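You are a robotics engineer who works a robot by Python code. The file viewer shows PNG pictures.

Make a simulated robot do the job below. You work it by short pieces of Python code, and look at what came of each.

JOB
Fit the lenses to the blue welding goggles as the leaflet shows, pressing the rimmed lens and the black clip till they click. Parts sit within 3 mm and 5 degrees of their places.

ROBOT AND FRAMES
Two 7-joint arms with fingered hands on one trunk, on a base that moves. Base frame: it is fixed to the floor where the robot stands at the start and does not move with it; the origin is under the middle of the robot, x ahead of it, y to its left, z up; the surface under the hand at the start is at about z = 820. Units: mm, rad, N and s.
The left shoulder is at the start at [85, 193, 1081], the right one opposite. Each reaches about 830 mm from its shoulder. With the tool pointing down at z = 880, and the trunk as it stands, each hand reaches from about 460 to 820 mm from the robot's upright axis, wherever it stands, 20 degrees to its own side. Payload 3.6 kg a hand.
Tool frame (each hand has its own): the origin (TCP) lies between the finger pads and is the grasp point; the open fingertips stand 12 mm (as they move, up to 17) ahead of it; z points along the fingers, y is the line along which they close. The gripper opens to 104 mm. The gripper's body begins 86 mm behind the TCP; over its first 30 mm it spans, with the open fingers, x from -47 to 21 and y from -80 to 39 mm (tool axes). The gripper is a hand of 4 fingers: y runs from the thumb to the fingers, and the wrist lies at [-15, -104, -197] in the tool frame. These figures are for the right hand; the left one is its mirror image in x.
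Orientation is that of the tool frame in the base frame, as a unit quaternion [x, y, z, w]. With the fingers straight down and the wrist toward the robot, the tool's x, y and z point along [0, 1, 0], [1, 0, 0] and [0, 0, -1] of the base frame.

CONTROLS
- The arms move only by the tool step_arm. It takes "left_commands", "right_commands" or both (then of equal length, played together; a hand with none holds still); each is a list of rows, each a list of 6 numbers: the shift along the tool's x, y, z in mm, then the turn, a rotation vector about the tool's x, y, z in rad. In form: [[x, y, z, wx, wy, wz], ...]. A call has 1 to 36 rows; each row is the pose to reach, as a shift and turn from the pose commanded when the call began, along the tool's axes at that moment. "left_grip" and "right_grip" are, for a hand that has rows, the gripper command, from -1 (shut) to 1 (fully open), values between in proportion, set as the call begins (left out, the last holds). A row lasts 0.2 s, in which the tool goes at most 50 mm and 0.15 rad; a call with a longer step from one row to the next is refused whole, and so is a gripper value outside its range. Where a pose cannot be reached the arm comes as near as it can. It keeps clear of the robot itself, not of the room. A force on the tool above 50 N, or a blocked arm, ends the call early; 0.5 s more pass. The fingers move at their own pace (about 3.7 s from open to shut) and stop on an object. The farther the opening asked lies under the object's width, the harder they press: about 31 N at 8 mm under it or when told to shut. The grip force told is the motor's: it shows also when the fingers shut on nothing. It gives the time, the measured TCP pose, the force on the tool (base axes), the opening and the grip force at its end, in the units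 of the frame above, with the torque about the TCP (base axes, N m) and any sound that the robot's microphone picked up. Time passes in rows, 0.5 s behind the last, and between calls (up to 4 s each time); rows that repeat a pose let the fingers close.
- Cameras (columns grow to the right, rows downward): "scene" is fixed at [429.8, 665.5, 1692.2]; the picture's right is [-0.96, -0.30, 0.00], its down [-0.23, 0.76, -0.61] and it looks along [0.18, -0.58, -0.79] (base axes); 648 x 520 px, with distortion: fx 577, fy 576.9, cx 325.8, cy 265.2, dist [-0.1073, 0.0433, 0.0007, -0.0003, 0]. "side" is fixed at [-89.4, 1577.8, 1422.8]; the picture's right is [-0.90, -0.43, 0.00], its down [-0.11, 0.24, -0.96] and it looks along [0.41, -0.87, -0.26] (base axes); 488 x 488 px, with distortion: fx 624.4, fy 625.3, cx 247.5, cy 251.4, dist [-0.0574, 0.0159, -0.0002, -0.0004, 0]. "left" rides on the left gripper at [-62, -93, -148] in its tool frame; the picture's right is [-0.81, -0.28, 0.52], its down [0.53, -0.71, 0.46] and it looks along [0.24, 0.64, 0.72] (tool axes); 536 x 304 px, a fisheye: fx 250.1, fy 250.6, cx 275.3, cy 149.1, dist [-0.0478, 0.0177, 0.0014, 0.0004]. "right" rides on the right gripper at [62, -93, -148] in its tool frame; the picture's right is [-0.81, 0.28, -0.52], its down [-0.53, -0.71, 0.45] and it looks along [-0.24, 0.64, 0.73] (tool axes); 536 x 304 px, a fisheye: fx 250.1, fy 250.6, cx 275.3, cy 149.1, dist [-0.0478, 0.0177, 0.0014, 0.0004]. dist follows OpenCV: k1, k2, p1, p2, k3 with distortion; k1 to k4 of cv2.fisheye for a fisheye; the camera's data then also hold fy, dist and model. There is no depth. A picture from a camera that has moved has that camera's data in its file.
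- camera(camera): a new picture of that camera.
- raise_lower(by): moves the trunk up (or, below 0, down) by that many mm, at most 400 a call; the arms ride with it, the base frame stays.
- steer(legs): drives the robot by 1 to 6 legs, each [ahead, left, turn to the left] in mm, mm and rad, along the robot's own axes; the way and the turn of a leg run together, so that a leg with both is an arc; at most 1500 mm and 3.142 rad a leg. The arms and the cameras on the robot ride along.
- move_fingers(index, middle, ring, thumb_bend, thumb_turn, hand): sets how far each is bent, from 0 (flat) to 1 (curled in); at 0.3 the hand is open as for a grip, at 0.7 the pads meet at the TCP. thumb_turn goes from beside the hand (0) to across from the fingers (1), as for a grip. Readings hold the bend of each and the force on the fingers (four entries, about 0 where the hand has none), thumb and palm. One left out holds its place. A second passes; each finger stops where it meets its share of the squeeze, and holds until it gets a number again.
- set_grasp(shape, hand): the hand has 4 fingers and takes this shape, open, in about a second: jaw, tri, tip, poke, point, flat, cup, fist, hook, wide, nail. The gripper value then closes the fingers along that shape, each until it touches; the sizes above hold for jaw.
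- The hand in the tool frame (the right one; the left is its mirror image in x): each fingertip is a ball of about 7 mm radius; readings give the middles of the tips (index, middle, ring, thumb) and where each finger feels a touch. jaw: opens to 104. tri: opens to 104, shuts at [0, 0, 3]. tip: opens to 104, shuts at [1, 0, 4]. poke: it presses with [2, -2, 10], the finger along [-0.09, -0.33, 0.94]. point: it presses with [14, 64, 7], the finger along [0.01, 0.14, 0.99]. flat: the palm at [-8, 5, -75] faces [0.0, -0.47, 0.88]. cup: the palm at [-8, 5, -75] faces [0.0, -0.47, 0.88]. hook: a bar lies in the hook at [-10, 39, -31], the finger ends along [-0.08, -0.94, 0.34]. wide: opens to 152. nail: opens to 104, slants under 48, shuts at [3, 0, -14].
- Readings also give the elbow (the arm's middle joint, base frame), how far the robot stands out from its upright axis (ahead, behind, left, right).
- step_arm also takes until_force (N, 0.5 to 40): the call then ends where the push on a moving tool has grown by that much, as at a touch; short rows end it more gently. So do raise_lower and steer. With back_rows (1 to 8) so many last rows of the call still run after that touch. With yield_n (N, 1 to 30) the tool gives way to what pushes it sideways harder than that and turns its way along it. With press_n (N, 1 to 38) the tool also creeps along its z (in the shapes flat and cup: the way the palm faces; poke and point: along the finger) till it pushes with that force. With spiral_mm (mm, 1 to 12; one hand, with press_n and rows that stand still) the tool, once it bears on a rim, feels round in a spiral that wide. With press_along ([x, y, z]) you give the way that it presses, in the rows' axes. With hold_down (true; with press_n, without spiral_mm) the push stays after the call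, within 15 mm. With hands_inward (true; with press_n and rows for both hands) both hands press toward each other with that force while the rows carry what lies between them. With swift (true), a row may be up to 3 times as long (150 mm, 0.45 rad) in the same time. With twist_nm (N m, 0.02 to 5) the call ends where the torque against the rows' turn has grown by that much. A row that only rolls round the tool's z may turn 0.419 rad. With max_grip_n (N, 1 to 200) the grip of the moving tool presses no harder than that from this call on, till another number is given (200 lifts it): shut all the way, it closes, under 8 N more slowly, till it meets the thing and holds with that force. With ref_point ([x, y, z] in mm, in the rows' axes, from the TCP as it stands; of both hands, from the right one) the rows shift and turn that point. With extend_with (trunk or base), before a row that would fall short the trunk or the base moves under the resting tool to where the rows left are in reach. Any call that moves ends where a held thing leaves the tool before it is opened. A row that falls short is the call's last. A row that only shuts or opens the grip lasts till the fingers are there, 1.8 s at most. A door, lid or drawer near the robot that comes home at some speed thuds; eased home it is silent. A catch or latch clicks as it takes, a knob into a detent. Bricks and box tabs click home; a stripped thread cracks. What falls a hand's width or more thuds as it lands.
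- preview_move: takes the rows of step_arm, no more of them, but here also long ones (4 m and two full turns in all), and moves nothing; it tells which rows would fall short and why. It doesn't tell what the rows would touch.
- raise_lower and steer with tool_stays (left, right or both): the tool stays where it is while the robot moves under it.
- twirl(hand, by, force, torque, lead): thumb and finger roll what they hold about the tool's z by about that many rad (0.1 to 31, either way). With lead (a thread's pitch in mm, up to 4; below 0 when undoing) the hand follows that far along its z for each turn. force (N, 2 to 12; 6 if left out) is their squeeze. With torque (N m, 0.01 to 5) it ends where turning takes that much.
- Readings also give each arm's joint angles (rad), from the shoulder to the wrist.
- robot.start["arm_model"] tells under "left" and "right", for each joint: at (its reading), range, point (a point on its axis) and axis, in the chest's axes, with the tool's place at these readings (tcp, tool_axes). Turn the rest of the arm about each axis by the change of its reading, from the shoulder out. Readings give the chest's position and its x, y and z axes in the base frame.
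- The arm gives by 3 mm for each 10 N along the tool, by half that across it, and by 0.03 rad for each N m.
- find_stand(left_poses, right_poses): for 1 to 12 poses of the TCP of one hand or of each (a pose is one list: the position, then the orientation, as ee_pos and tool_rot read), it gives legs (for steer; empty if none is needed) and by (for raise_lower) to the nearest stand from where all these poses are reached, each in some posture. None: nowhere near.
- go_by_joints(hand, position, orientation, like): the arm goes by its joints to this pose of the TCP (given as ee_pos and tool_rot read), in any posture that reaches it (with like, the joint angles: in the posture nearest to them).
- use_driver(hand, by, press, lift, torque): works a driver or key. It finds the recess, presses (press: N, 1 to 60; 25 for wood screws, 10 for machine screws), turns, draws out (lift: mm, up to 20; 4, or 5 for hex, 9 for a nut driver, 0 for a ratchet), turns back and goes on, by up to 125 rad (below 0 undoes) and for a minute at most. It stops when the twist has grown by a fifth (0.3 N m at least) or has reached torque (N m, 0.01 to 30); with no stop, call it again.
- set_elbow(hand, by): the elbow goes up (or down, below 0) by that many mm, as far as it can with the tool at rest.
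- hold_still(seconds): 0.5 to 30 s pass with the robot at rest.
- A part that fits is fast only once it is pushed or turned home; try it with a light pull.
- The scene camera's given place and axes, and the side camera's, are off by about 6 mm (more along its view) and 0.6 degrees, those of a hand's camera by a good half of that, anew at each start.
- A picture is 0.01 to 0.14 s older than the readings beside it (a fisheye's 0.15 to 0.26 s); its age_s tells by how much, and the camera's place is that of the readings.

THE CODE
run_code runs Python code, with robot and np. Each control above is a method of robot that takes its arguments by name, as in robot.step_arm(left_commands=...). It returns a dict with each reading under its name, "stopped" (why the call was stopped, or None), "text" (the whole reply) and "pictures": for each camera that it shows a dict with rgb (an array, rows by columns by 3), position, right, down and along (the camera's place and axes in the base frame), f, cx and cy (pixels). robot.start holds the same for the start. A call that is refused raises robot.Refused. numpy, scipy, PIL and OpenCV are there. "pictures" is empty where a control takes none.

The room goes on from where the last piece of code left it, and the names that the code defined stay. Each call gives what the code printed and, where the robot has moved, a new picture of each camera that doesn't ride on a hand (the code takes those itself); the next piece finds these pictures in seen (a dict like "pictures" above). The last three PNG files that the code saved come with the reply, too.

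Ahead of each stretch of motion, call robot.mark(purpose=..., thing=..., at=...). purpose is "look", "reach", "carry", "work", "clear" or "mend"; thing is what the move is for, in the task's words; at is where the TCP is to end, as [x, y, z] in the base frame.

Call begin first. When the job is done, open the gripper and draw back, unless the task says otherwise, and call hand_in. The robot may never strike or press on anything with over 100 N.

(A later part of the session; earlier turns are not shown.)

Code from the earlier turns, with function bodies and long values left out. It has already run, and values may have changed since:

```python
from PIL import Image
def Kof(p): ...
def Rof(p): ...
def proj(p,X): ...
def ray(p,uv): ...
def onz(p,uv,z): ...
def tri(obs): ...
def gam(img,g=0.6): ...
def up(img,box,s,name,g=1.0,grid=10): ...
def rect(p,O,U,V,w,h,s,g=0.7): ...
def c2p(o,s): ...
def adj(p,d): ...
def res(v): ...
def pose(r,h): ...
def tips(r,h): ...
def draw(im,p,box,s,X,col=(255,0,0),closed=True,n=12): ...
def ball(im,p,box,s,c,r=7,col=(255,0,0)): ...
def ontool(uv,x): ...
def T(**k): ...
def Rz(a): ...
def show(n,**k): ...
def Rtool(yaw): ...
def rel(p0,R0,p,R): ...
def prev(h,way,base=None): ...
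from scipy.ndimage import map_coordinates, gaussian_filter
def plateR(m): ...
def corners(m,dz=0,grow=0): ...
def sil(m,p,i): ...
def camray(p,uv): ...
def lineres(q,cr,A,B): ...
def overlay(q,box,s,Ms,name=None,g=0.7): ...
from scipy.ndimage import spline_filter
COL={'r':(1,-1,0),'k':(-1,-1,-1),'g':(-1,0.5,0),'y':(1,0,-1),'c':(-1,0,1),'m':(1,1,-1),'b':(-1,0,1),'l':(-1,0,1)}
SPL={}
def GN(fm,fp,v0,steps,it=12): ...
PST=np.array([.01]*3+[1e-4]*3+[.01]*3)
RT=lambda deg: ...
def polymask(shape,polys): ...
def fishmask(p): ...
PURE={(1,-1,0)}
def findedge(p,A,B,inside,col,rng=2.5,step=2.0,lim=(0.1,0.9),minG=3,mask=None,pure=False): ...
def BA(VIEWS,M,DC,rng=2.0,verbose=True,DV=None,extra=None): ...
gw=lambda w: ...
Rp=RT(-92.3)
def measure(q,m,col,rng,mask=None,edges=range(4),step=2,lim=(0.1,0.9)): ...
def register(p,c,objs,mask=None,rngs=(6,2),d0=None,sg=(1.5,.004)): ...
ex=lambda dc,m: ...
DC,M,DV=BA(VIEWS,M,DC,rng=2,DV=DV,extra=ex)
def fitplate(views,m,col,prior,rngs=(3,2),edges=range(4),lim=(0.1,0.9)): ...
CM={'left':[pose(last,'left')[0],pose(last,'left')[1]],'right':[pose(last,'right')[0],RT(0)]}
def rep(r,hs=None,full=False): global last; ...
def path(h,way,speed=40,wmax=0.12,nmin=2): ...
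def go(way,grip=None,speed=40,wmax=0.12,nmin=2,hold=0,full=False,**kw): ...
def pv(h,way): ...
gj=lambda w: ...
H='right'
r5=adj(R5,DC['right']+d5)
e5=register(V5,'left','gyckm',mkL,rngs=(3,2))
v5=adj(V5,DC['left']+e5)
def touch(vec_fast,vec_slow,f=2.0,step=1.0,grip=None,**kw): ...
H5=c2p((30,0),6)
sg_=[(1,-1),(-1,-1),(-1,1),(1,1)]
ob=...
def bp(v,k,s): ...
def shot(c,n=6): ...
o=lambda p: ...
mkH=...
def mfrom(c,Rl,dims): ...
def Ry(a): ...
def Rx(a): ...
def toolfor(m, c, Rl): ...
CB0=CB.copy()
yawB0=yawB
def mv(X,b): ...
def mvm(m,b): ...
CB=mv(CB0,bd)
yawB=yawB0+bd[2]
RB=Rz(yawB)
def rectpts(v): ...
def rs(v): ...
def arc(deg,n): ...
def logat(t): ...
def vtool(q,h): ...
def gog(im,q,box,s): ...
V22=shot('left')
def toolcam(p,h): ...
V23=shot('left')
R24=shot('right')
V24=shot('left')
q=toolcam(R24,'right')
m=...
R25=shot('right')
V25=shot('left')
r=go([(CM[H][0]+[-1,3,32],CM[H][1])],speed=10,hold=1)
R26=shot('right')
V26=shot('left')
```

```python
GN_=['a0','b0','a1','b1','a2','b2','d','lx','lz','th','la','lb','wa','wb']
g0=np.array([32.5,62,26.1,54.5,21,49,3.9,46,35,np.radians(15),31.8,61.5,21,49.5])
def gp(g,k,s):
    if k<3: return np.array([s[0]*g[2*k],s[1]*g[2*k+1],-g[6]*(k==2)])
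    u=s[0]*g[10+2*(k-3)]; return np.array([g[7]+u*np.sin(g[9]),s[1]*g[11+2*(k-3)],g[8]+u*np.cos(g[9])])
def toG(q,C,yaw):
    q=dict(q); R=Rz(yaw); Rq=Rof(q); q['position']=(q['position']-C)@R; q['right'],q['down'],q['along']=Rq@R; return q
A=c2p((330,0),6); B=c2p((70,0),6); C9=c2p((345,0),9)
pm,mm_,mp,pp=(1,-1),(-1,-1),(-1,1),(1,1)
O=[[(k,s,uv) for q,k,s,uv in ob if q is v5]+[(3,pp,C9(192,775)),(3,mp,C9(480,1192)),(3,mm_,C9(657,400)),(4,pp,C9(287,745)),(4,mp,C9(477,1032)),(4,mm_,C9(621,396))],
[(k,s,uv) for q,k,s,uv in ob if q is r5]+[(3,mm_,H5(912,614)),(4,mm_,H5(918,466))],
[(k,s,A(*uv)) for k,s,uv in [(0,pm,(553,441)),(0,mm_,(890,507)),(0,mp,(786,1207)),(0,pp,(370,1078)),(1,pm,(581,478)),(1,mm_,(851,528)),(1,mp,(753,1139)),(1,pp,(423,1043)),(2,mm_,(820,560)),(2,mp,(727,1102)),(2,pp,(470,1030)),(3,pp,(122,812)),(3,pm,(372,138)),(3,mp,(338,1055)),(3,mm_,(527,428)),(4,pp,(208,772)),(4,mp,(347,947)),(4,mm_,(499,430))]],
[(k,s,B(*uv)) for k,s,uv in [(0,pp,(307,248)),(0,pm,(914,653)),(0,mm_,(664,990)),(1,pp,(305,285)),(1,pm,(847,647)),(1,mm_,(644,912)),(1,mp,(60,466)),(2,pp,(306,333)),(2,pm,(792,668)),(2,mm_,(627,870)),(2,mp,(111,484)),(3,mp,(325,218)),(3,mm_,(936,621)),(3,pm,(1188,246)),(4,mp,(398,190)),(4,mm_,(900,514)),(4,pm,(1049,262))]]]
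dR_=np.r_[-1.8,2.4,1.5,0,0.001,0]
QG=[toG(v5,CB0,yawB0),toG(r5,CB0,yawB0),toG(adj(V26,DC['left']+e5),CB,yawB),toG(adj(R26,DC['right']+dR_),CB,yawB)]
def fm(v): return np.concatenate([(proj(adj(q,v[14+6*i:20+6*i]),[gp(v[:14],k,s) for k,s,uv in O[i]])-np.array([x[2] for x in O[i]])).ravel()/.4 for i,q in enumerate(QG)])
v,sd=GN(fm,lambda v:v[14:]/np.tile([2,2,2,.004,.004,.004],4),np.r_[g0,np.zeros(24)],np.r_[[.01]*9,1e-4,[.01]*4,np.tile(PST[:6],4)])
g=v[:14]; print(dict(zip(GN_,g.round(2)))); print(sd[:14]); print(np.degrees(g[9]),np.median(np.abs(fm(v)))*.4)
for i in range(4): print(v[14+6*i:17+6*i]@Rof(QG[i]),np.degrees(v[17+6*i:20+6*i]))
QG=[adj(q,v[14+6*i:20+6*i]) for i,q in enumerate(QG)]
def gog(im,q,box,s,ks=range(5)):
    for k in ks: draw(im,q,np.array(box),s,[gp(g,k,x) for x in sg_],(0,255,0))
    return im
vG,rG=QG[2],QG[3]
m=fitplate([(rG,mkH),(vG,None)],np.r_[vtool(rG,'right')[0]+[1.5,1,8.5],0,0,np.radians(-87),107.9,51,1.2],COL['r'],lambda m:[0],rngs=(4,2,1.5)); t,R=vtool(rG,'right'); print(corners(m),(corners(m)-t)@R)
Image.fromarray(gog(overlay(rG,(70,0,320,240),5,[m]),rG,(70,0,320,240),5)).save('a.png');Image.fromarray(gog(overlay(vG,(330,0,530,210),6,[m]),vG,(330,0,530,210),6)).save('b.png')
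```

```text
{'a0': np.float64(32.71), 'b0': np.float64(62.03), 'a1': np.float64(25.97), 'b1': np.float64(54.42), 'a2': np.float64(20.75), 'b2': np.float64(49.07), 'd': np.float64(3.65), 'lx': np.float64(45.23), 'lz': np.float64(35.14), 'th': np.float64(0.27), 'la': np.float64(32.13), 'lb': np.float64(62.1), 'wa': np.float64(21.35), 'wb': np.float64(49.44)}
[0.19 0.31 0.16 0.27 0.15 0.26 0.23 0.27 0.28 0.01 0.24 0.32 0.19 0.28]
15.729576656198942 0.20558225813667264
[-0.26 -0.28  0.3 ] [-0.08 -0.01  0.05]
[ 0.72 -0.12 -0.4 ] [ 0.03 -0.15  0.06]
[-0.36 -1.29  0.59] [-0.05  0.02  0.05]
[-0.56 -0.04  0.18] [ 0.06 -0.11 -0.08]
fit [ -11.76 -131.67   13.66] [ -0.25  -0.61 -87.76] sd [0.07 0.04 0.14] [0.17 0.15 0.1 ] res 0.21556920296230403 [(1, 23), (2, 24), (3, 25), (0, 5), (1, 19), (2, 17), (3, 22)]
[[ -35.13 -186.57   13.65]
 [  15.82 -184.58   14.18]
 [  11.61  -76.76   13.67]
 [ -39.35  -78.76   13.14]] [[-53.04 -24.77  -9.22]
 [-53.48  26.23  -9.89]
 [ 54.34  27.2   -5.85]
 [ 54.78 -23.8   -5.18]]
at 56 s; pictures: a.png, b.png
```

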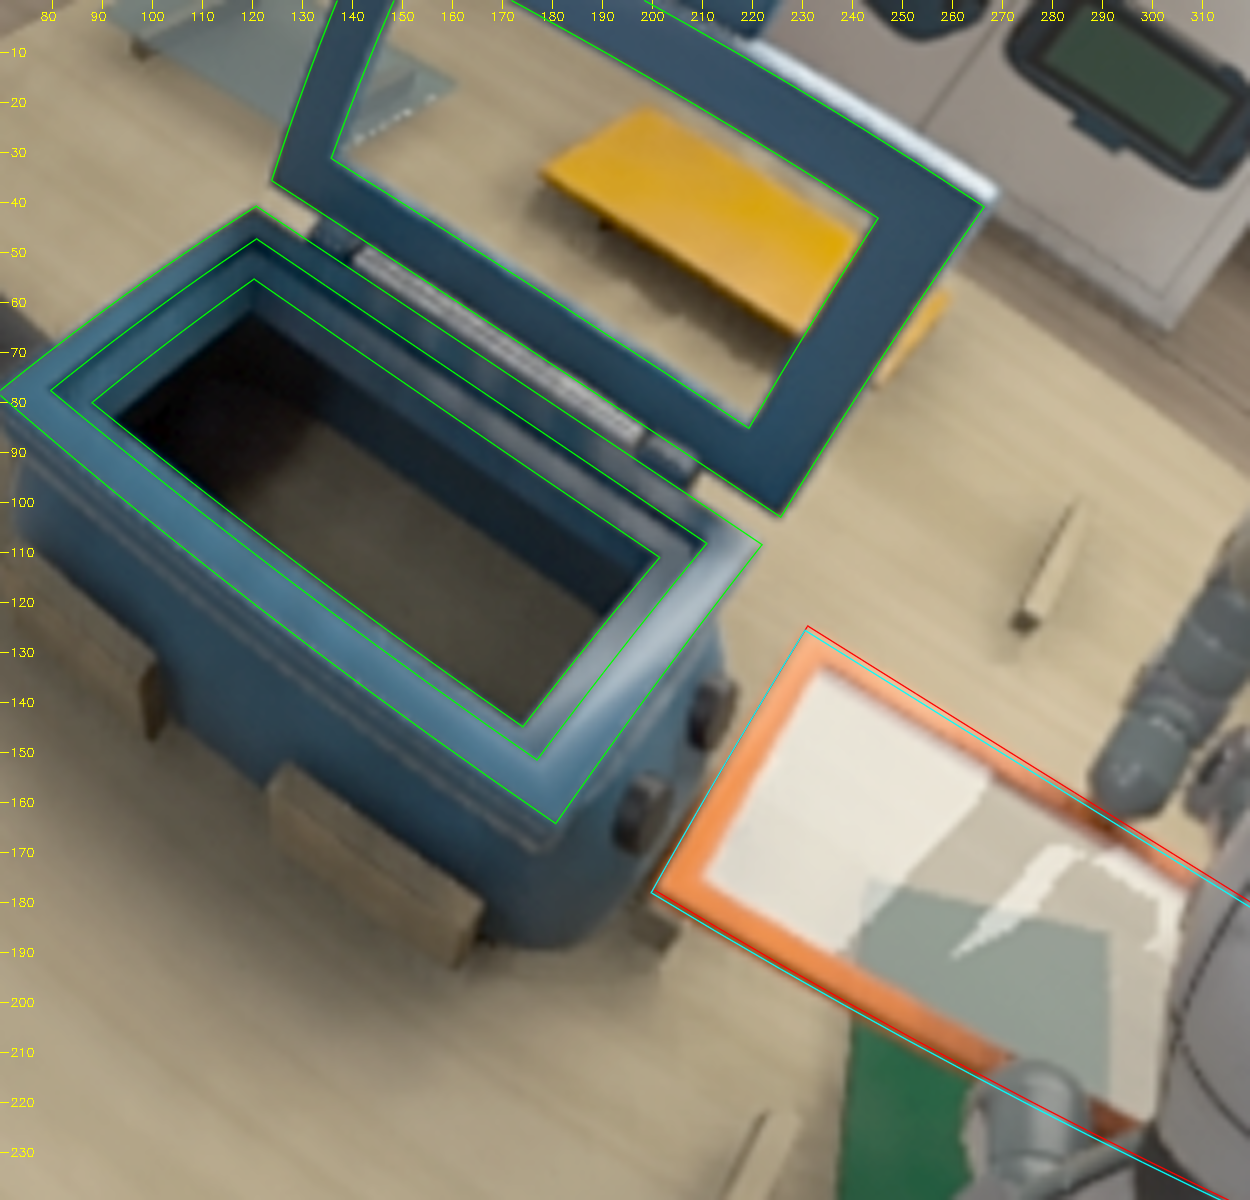

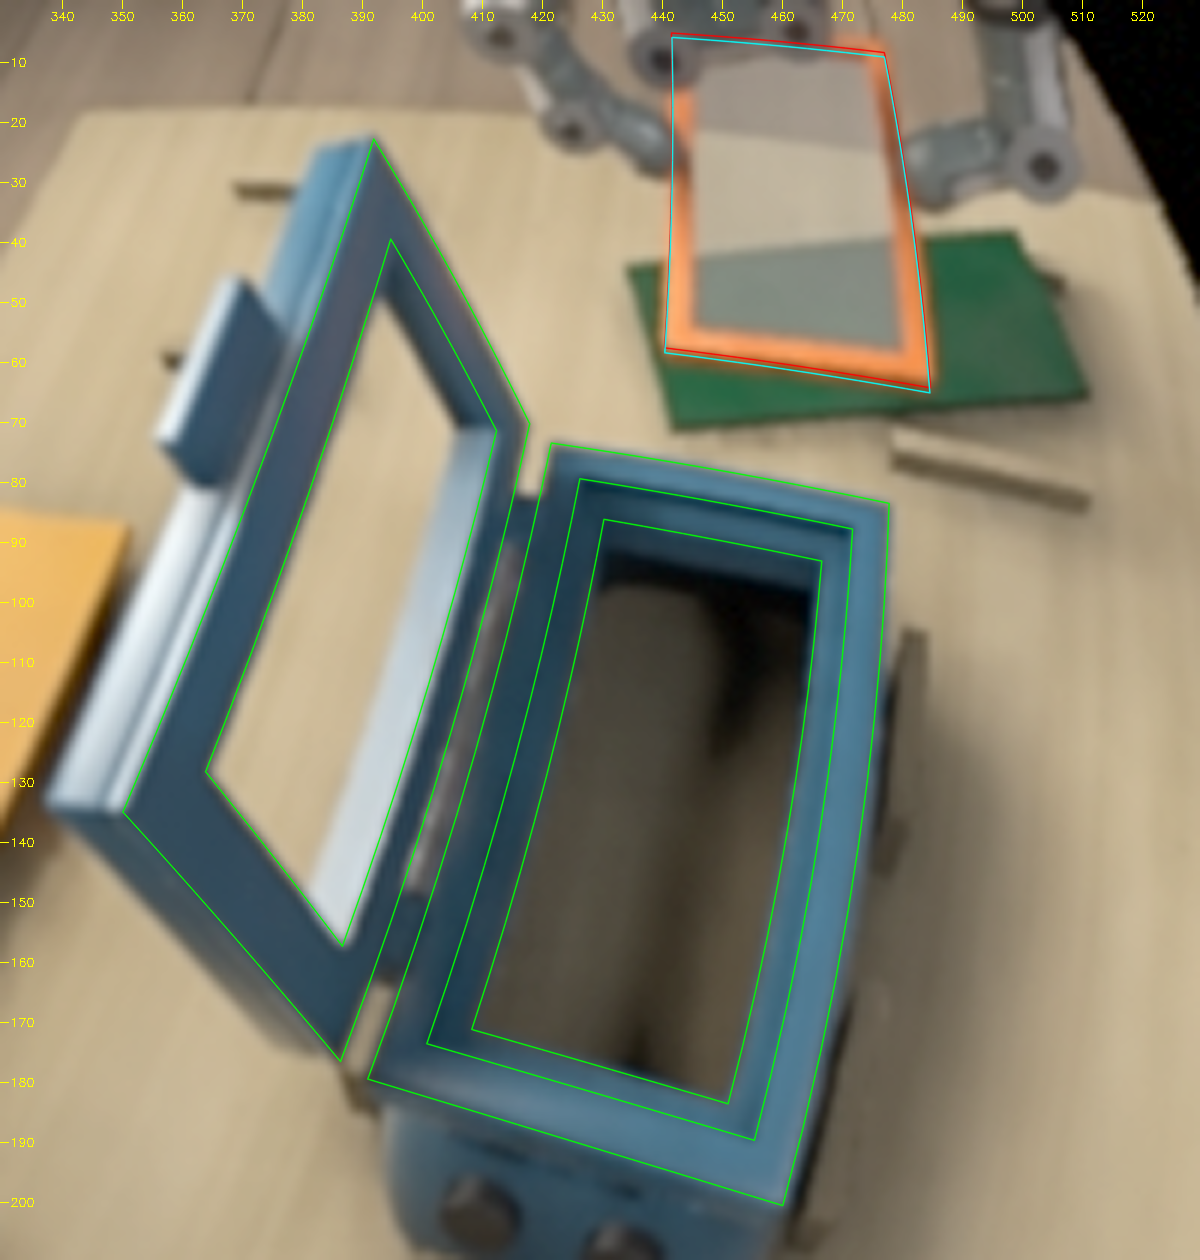

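```python
def ony(q,uv,y):
    d=ray(q,uv)[0]; return q['position']+d*(y-q['position'][1])/d[1]
print('PIP',ony(vG,(413,5.3),-131.7+13)-m[:3],'DIP',ony(vG,(425,21.5),-131.7+9)-m[:3])
def toolforG(m,c,Rl,tG):
    p0,R0=CM[H]; dR=Rl@plateR(m).T
    return (p0+RB@(np.asarray(c,float)+dR@(tG-m[:3])-tG),RB@dR@RB.T@R0)
tG=vtool(rG,'right')[0]; RL=Ry(np.radians(2))@Rz(-np.pi/2)
way=[toolforG(m,(-27,-92,15),RL,tG),toolforG(m,(-27,-40,14),RL,tG),toolforG(m,(-22,0,10),RL,tG)]
r=go(way,speed=15,hold=1)
R27=shot('right'); V27=shot('left')
def glines(ks):
    return [(gp(g,k,sg_[i]),gp(g,k,sg_[(i+1)%4])) for k in ks for i in range(4)]
def findany(q,A,B,rng,mask,minG=2):
    cen=(A+B)/2+np.cross(B-A,q['position']-A)*1e-3
    return findedge(q,A,B,cen,(0,0,0),rng=rng,mask=mask,minG=minG,step=3)
_src=None
def findedge(p,A,B,inside,col,rng=2.5,step=2.0,lim=(0.1,0.9),minG=3,mask=None,pure=False):
    img=p['rgbf']; n=max(3,int(np.linalg.norm(np.diff(proj(p,[A,B]),axis=0))*(lim[1]-lim[0])/step))
    ts=np.linspace(*lim,n); X=A+(B-A)*ts[:,None]; uv=proj(p,X); tg=proj(p,X+(B-A)*.01)-uv; tg/=np.linalg.norm(tg,axis=1,keepdims=True)
    ins=proj(p,X+(inside-(A+B)/2)*.02)-uv
    out=[]; s=np.arange(-rng-1,rng+1.01,0.1); key=id(img)
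    if key not in SPL: SPL[key]=(img,[spline_filter(gaussian_filter(img[...,k],0.5)) for k in range(3)])
    for u,t,w in zip(uv,tg,ins):
        if not(4<u[0]<img.shape[1]-4 and 4<u[1]<img.shape[0]-4): continue
        if mask is not None and mask[int(u[1]),int(u[0])]: continue
        nn=np.array([-t[1],t[0]]); nn*=np.sign(nn@w)
        pts=u+s[:,None,None]*nn+np.array([-1,0,1.])[None,:,None]*t
        pr=np.stack([map_coordinates(c,[pts[...,1],pts[...,0]],order=3,prefilter=False).mean(1) for c in SPL[key][1]],1)
        G=np.gradient(pr,0.1,axis=0); gg=np.linalg.norm(G,axis=1); ok=G@np.array(col,float)>=0
        if pure or tuple(col) in PURE: gg=G@np.array(col,float)
        c=[k for k in range(10,len(s)-10) if ok[k] and gg[k]>=gg[k-1] and gg[k]>=gg[k+1] and gg[k]>minG]
        if c: out.append(u+s[max(c,key=lambda k:gg[k])]*nn)
    return np.array(out).reshape(-1,2)
def regG(q0,lines,mask=None,rngs=(2.5,1.5),sg=(1.5,.004),pts=None):
    d=np.zeros(6); sv=np.array([sg[0]]*3+[sg[1]]*3)
    if pts: d,_=GN(lambda d:(proj(adj(q0,d),[p[0] for p in pts])-np.array([p[1] for p in pts])).ravel()/.4,lambda d:d/sv,d,PST[:6])
    for rng in rngs:
        q=adj(q0,d); ms=[(A,B,findany(q,A,B,rng,mask)) for A,B in lines]; ms=[(A,B,camray(q,uv)) for A,B,uv in ms if len(uv)>2]
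        def fm(d):
            q=adj(q0,d); return np.concatenate([lineres(q,cr,A,B)/.4 for A,B,cr in ms])
        d,_=GN(fm,lambda d:d/sv*3,d,PST[:6],it=8)
        print('regG',d[:3]@Rof(q0),np.degrees(d[3:]),np.median(np.abs(fm(d)))*.4,len(fm(d)))
    return adj(q0,d)
def platemask(q,m,grow=2):
    c=corners(m,0,grow); X=np.vstack([np.linspace(c[i],c[(i+1)%4],8) for i in range(4)]); return polymask((304,536),[proj(q,X)])
m0=np.r_[-22,0,10,0,np.radians(2),-np.pi/2,107.9,51,1.2]
q0=toG(adj(R27,DC['right']+dR_),CB,yawB)
rG=regG(q0,glines(range(5)),mkH|platemask(q0,m0))
m=fitplate([(rG,mkH),(vG,None)],m0,COL['r'],lambda m:[0],rngs=(4,2,1.5)); t,R=vtool(rG,'right'); print(corners(m),(corners(m)-t)@R,V27['position']-V26['position'])
Image.fromarray(gog(overlay(rG,(170,20,350,240),6,[m]),rG,(170,20,350,240),6)).save('a.png');Image.fromarray(gog(overlay(vG,(330,0,530,210),6,[m]),vG,(330,0,530,210),6)).save('b.png')
```

```text
PIP [54.23 12.97 37.89] DIP [44.33  8.97 13.17]
right t 58.3 stop None pos [536.7 172.3 876.9] yaw -3.11 z [-0.043, 0.042, -0.998] F [0.1, -0.5, 0.2] w 45.8 g 4.8 ff [5.4, 0.1, 0.0, 0.1, 5.0, 0.1]
  tips [[1.1, 30.3, -13.2], [-8.8, -2.9, -56.3], [-25.1, -5.8, -63.5], [0.9, -29.9, -13.5]] bend [0.61, 1.0, 1.0, 0.41, 1.0] j [2.093, -0.106, -1.51, 1.401, -2.244, 1.578, -1.59]
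   {'right_touch': [[-3.3, 27.2, -7.3], None, None, [-1.0, -24.1, -7.9]]}
regG [-0.18 -1.2  -0.35] [-0.1   0.07  0.09] 0.4610322839779355 143
regG [-0.01 -1.6  -0.72] [-0.09  0.08 -0.  ] 0.23370781404559296 167
fit [-19.19  -2.15   4.51] [ -0.33  -3.99 -89.78] sd [0.22 0.04 0.46] [0.45 0.29 0.17] res 0.022283756200212976 [(1, 22), (2, 25), (3, 26), (2, 12)]
[[-44.43 -56.2    3.06]
 [  6.44 -55.99   6.61]
 [  6.05  51.9    5.96]
 [-44.83  51.69   2.41]] [[-53.56 -21.5   -2.32]
 [-53.5   29.15  -8.27]
 [ 54.29  29.59  -3.51]
 [ 54.23 -21.06   2.44]] [-0.1  0.1  0. ]
at 58 s; pictures: scene, side, a.png, b.png
```

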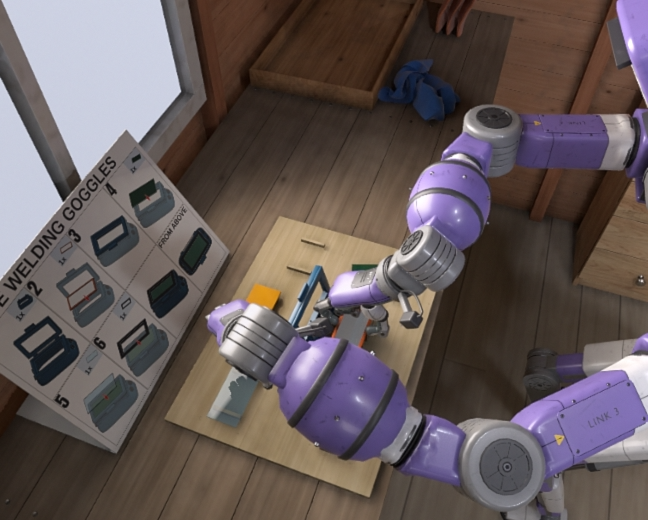

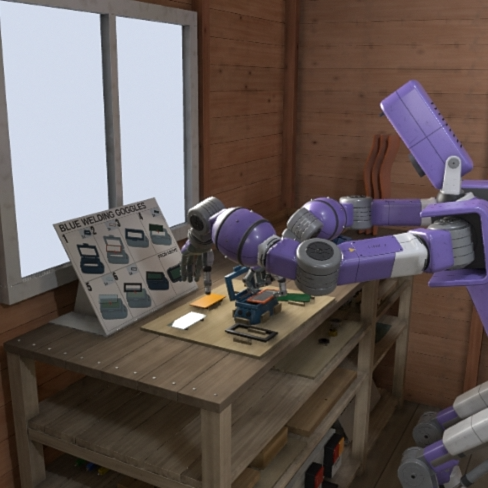

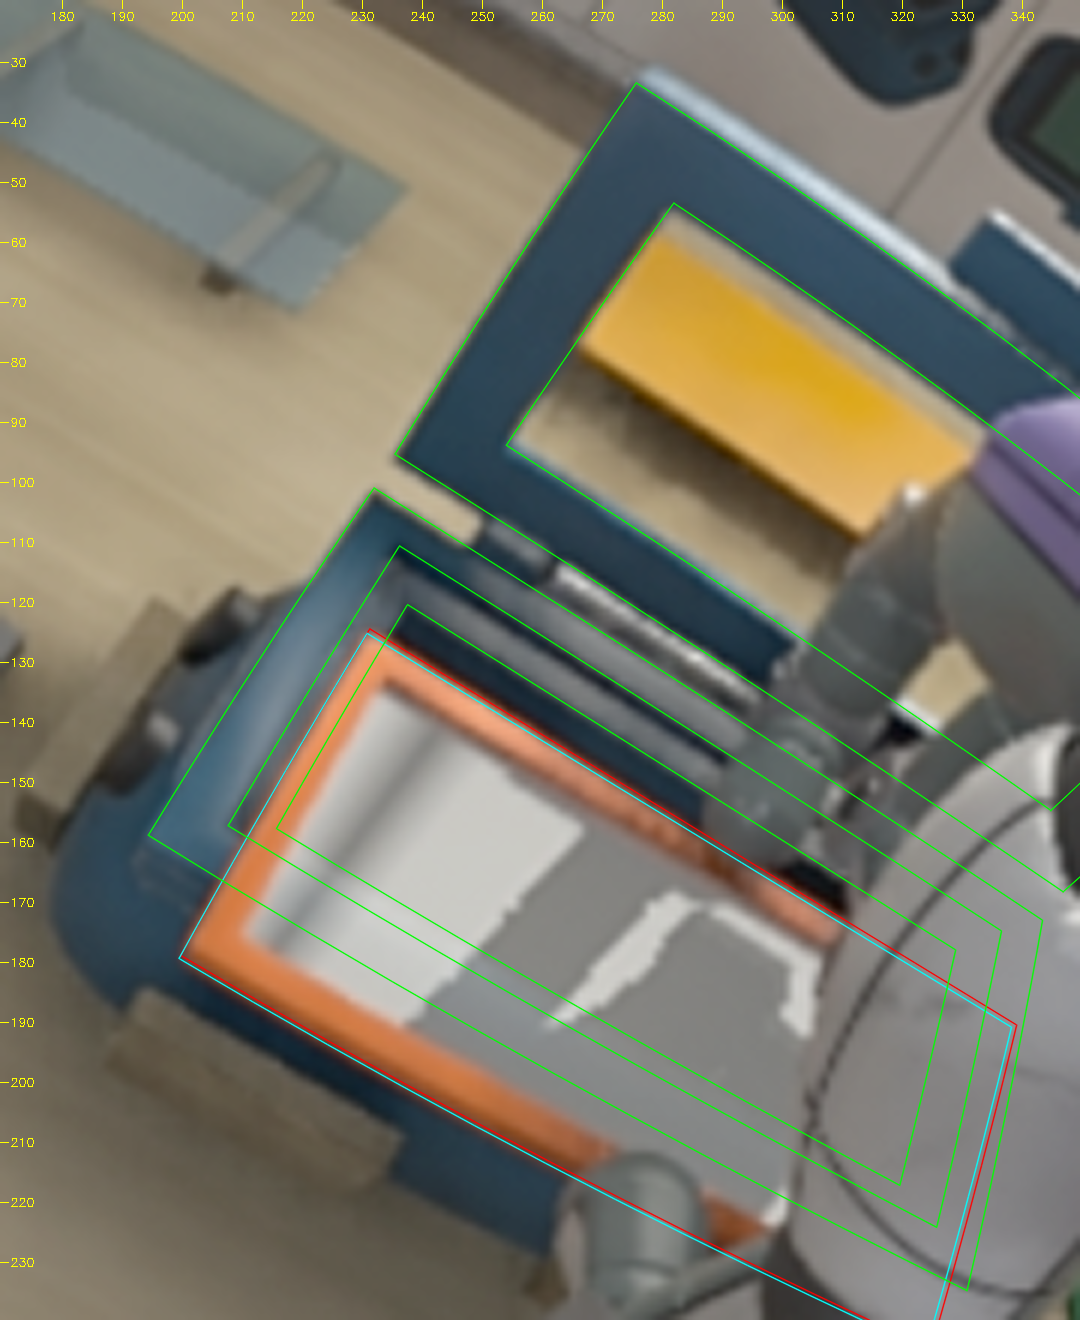

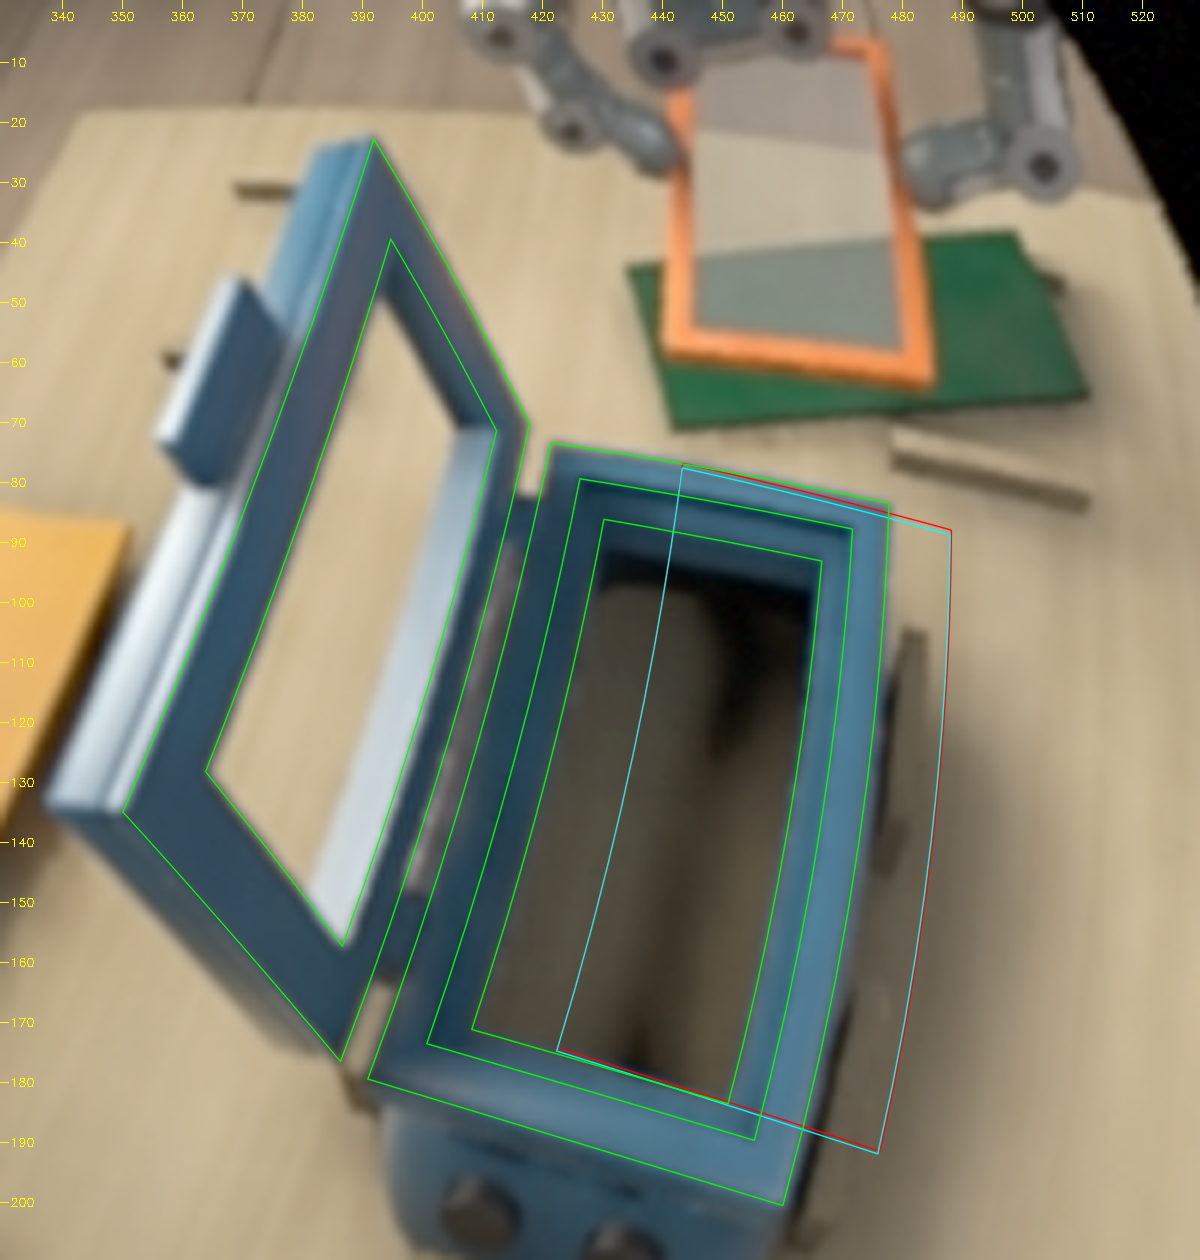

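```python
def withimg(q,P_): q=dict(q); q['rgb']=P_['rgb']; q['rgbf']=P_['rgbf']; return q
vG=withimg(vG,V27)
m=fitplate([(rG,mkH),(vG,None)],m0+[0,-1.5,0,0,0,0,0,0,0],COL['r'],lambda m:[0],rngs=(4,2,1.5)); t,R=vtool(rG,'right'); print(corners(m),(corners(m)-t)@R)
Image.fromarray(gog(overlay(vG,(370,40,530,210),7,[m]),vG,(370,40,530,210),7,[0,1])).save('b.png')
```

```text
fit [-22.16  -2.09   9.96] [  0.27   0.09 -89.42] sd [0.04 0.04 0.11] [0.2  0.12 0.07] res 0.10910762800232357 [(1, 23), (2, 25), (3, 25), (1, 29), (2, 23), (3, 42)]
[[-47.11 -56.3    9.75]
 [  3.89 -55.78   9.67]
 [  2.8   52.11  10.18]
 [-48.2   51.6   10.26]] [[-53.39 -24.49  -8.87]
 [-53.16  26.46 -11.19]
 [ 54.68  26.14  -7.56]
 [ 54.45 -24.81  -5.24]]
at 58 s; pictures: b.png
```

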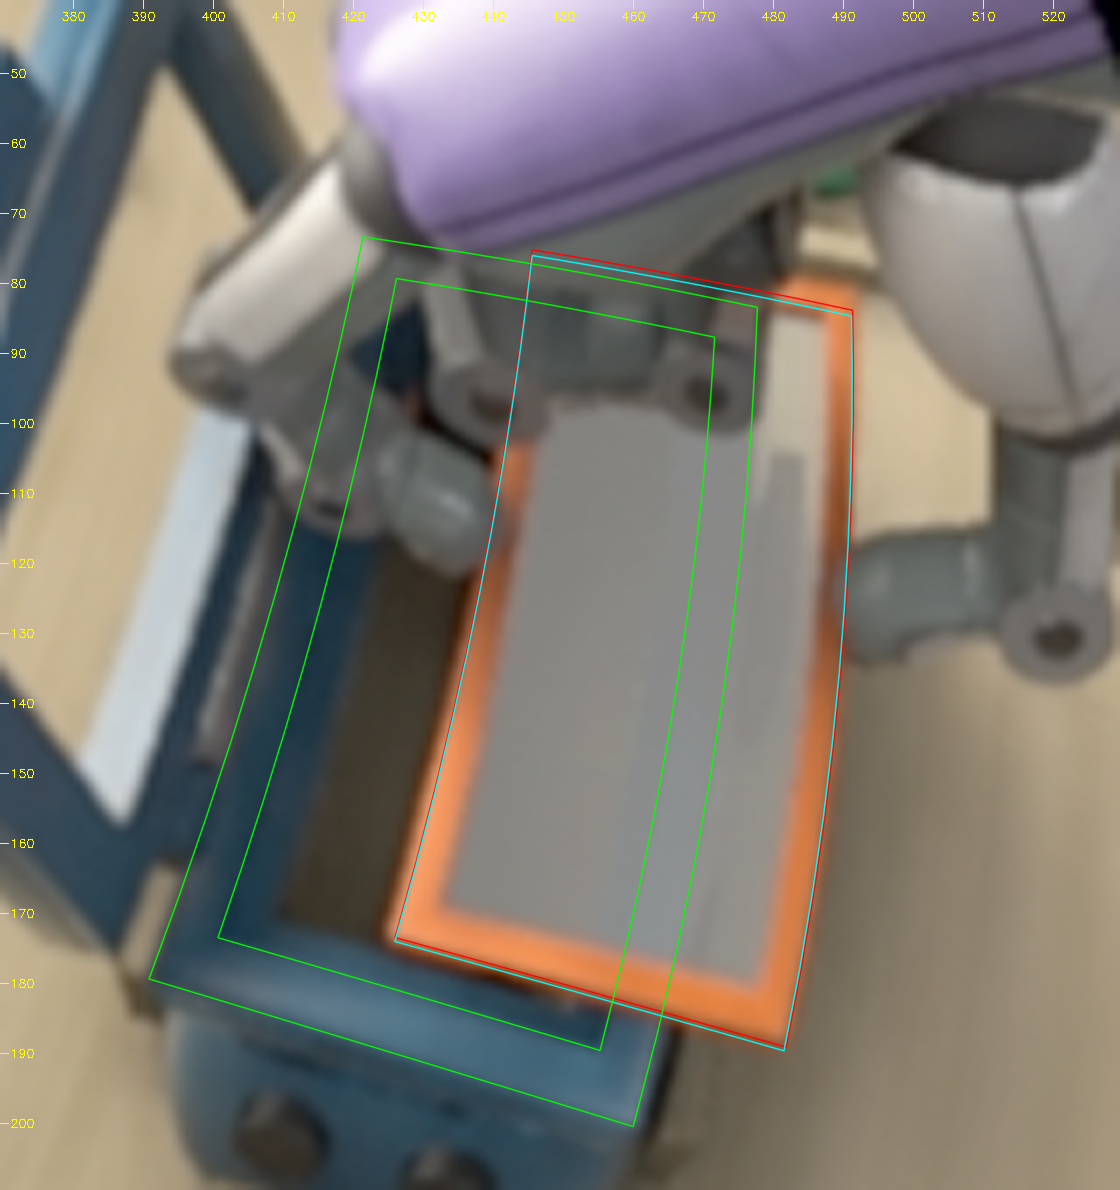

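```python
m1=m.copy(); m1[3]=np.radians(-3); m1[2]+=2.5; m1[0]-=1
mkv=polymask((304,536),[[(380,0),(536,0),(536,140),(487,140),(487,112),(497,112),(495,74),(480,74),(480,104),(446,104),(444,122),(420,124),(380,100)]])
cf=lambda m:(proj(vG,corners(m)[0])[0]-[491.5,80.2])/0.15
m=fitplate([(rG,mkH),(vG,mkv)],m1,COL['r'],cf,rngs=(4,2,1.5)); t,R=vtool(rG,'right'); print(corners(m),(corners(m)-t)@R)
Image.fromarray(gog(overlay(vG,(370,40,530,210),7,[m]),vG,(370,40,530,210),7,[0,1])).save('b.png')
Image.fromarray(gog(overlay(rG,(185,95,325,235),7,[m]),rG,(185,95,325,235),7,[0,1])).save('a.png')
D27=shot('side',4); up(D27['rgb'],(215,255,300,325),13,'c.png',0.6);
```

```text
fit [-21.98  -2.16  11.5 ] [ -2.43   0.63 -89.06] sd [0.04 0.04 0.09] [0.13 0.18 0.06] res 0.26252008125691967 [(1, 22), (2, 24), (3, 26), (0, 3), (1, 17), (2, 22), (3, 29)]
[[-46.58 -56.47  14.08]
 [  4.41 -55.65  13.49]
 [  2.62  52.14   8.92]
 [-48.37  51.32   9.52]] [[-53.39 -24.17 -13.23]
 [-52.88  26.8  -15.02]
 [ 54.66  26.02  -6.3 ]
 [ 54.15 -24.94  -4.51]]
at 58 s; pictures: b.png, a.png, c.png
```

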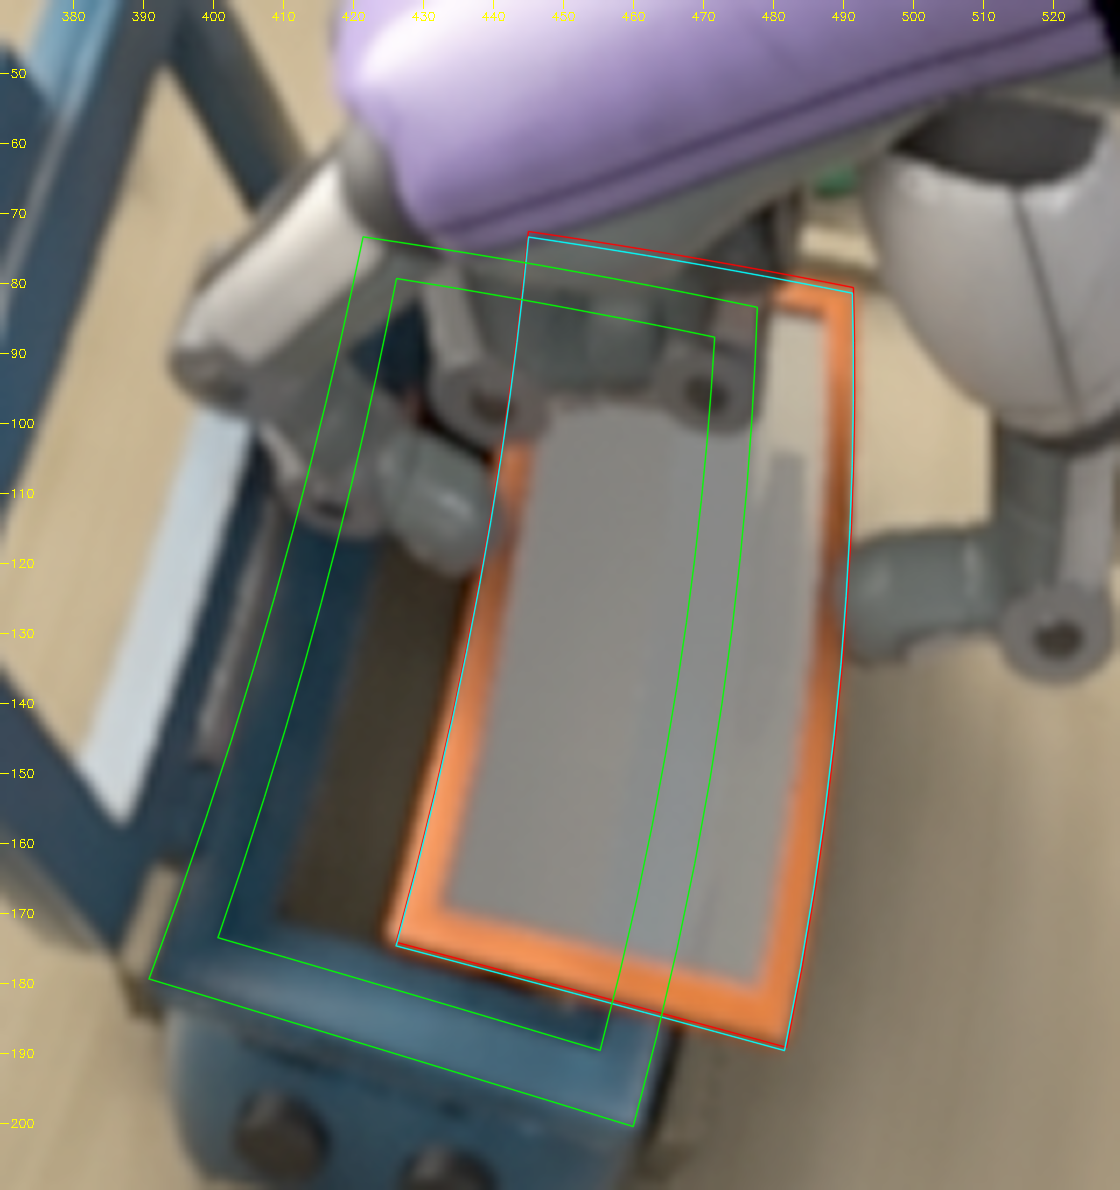

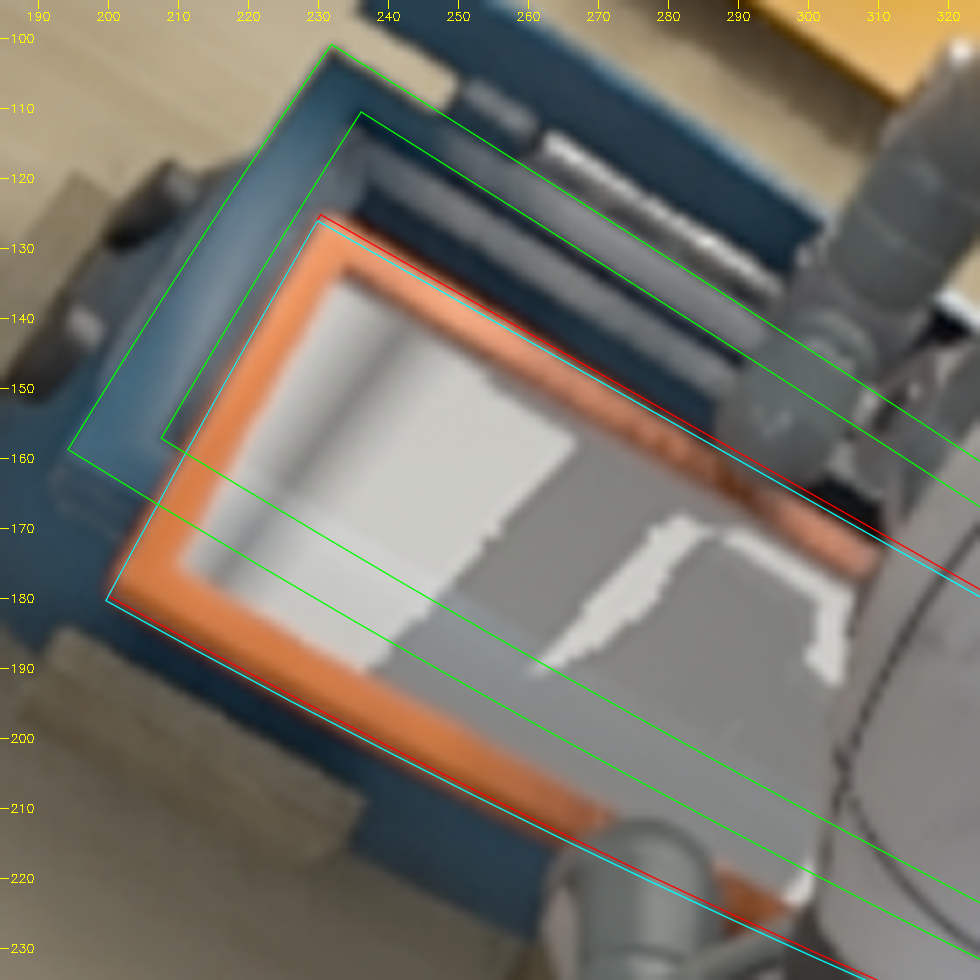

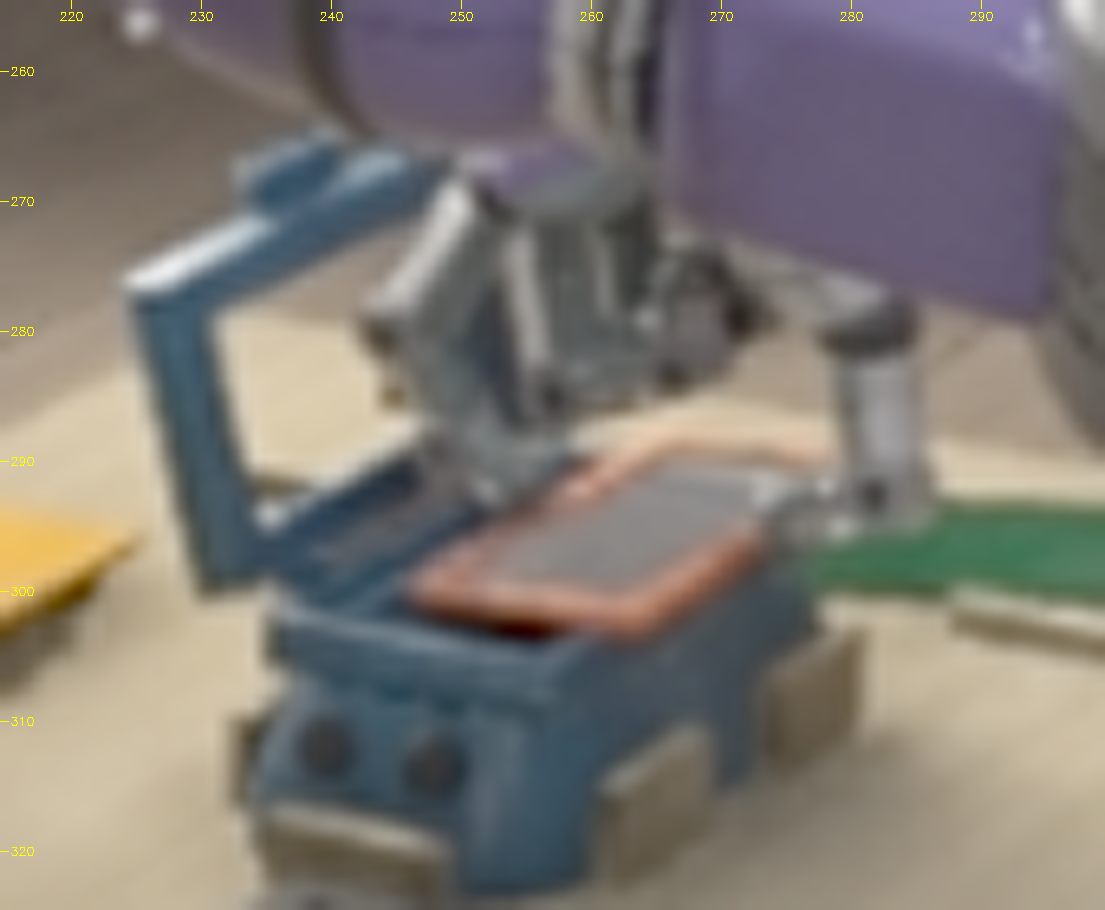

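```python
m[3]=np.radians(-2.1); m[5]=np.radians(-89.3); tG=vtool(rG,'right')[0]; RL=Ry(np.radians(3))@Rz(-np.pi/2)
r=go([toolforG(m,(-18,0,5.5),RL,tG)],speed=3,wmax=0.02,hold=1)
def lookR(m0,col,cfun=None,mv_=None,lines=None,show=True):
    global rG,vG,Rp,Vp
    Rp=shot('right'); Vp=shot('left'); vG=withimg(vG,Vp)
    q0=toG(adj(Rp,DC['right']+dR_),CB,yawB); q0['position']=q0['position']+[0,-1.5,-.7]
    rG=regG(q0,lines or glines(range(5)),mkH|platemask(q0,m0))
    m=fitplate([(rG,mkH),(vG,mv_)],m0,col,cfun or (lambda m:[0]),rngs=(4,2,1.5)); t,R=vtool(rG,'right'); print(corners(m),(corners(m)-t)@R)
    Image.fromarray(gog(overlay(vG,(370,40,530,210),7,[m]),vG,(370,40,530,210),7,[0,1])).save('b.png')
    Image.fromarray(gog(overlay(rG,(185,95,325,235),7,[m]),rG,(185,95,325,235),7,[0,1])).save('a.png')
    up(Rp['rgb'],(190,110,250,190),14,'c.png',.6)
    return m
m=lookR(np.r_[-18,0,5.5,0,np.radians(3),-np.pi/2,107.9,51,1.2],COL['r'],mv_=mkv)
```

```text
right t 59.6 stop None pos [539.9 175.9 871.6] yaw -3.64 z [-0.079, 0.079, -0.994] F [-0.2, 0.1, -0.4] w 45.8 g 5.2 ff [5.2, 0.0, 0.0, 0.0, 5.0, 0.0]
  tips [[1.1, 30.3, -13.2], [-8.8, -2.9, -56.3], [-25.1, -5.8, -63.5], [0.9, -29.9, -13.5]] bend [0.61, 1.0, 1.0, 0.41, 1.0] j [2.11, -0.099, -1.532, 1.368, -2.185, 1.515, -1.58]
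   {'right_touch': [[-3.4, 27.3, -7.4], None, None, [-0.8, -23.8, -8.0]]}
regG [0.04 0.23 0.13] [ 0.01 -0.    0.02] 0.39742333504951805 136
regG [-0.23  0.35  0.3 ] [-0.   -0.    0.02] 0.24606555405880826 131
fit [-16.45   0.29   3.73] [ -0.01   0.98 -91.18] sd [0.04 0.04 0.15] [0.27 0.14 0.08] res 0.11138125381122782 [(1, 22), (2, 24), (3, 25), (1, 19), (2, 13), (3, 35)]
[[-43.05 -53.13   4.19]
 [  7.93 -54.18   3.32]
 [ 10.15  53.7    3.26]
 [-40.83  54.75   4.14]] [[-52.72 -25.28  -9.92]
 [-53.48  25.6  -13.34]
 [ 54.1   27.75  -5.29]
 [ 54.86 -23.13  -1.87]]
at 60 s; pictures: scene, side, b.png, a.png, c.png
```

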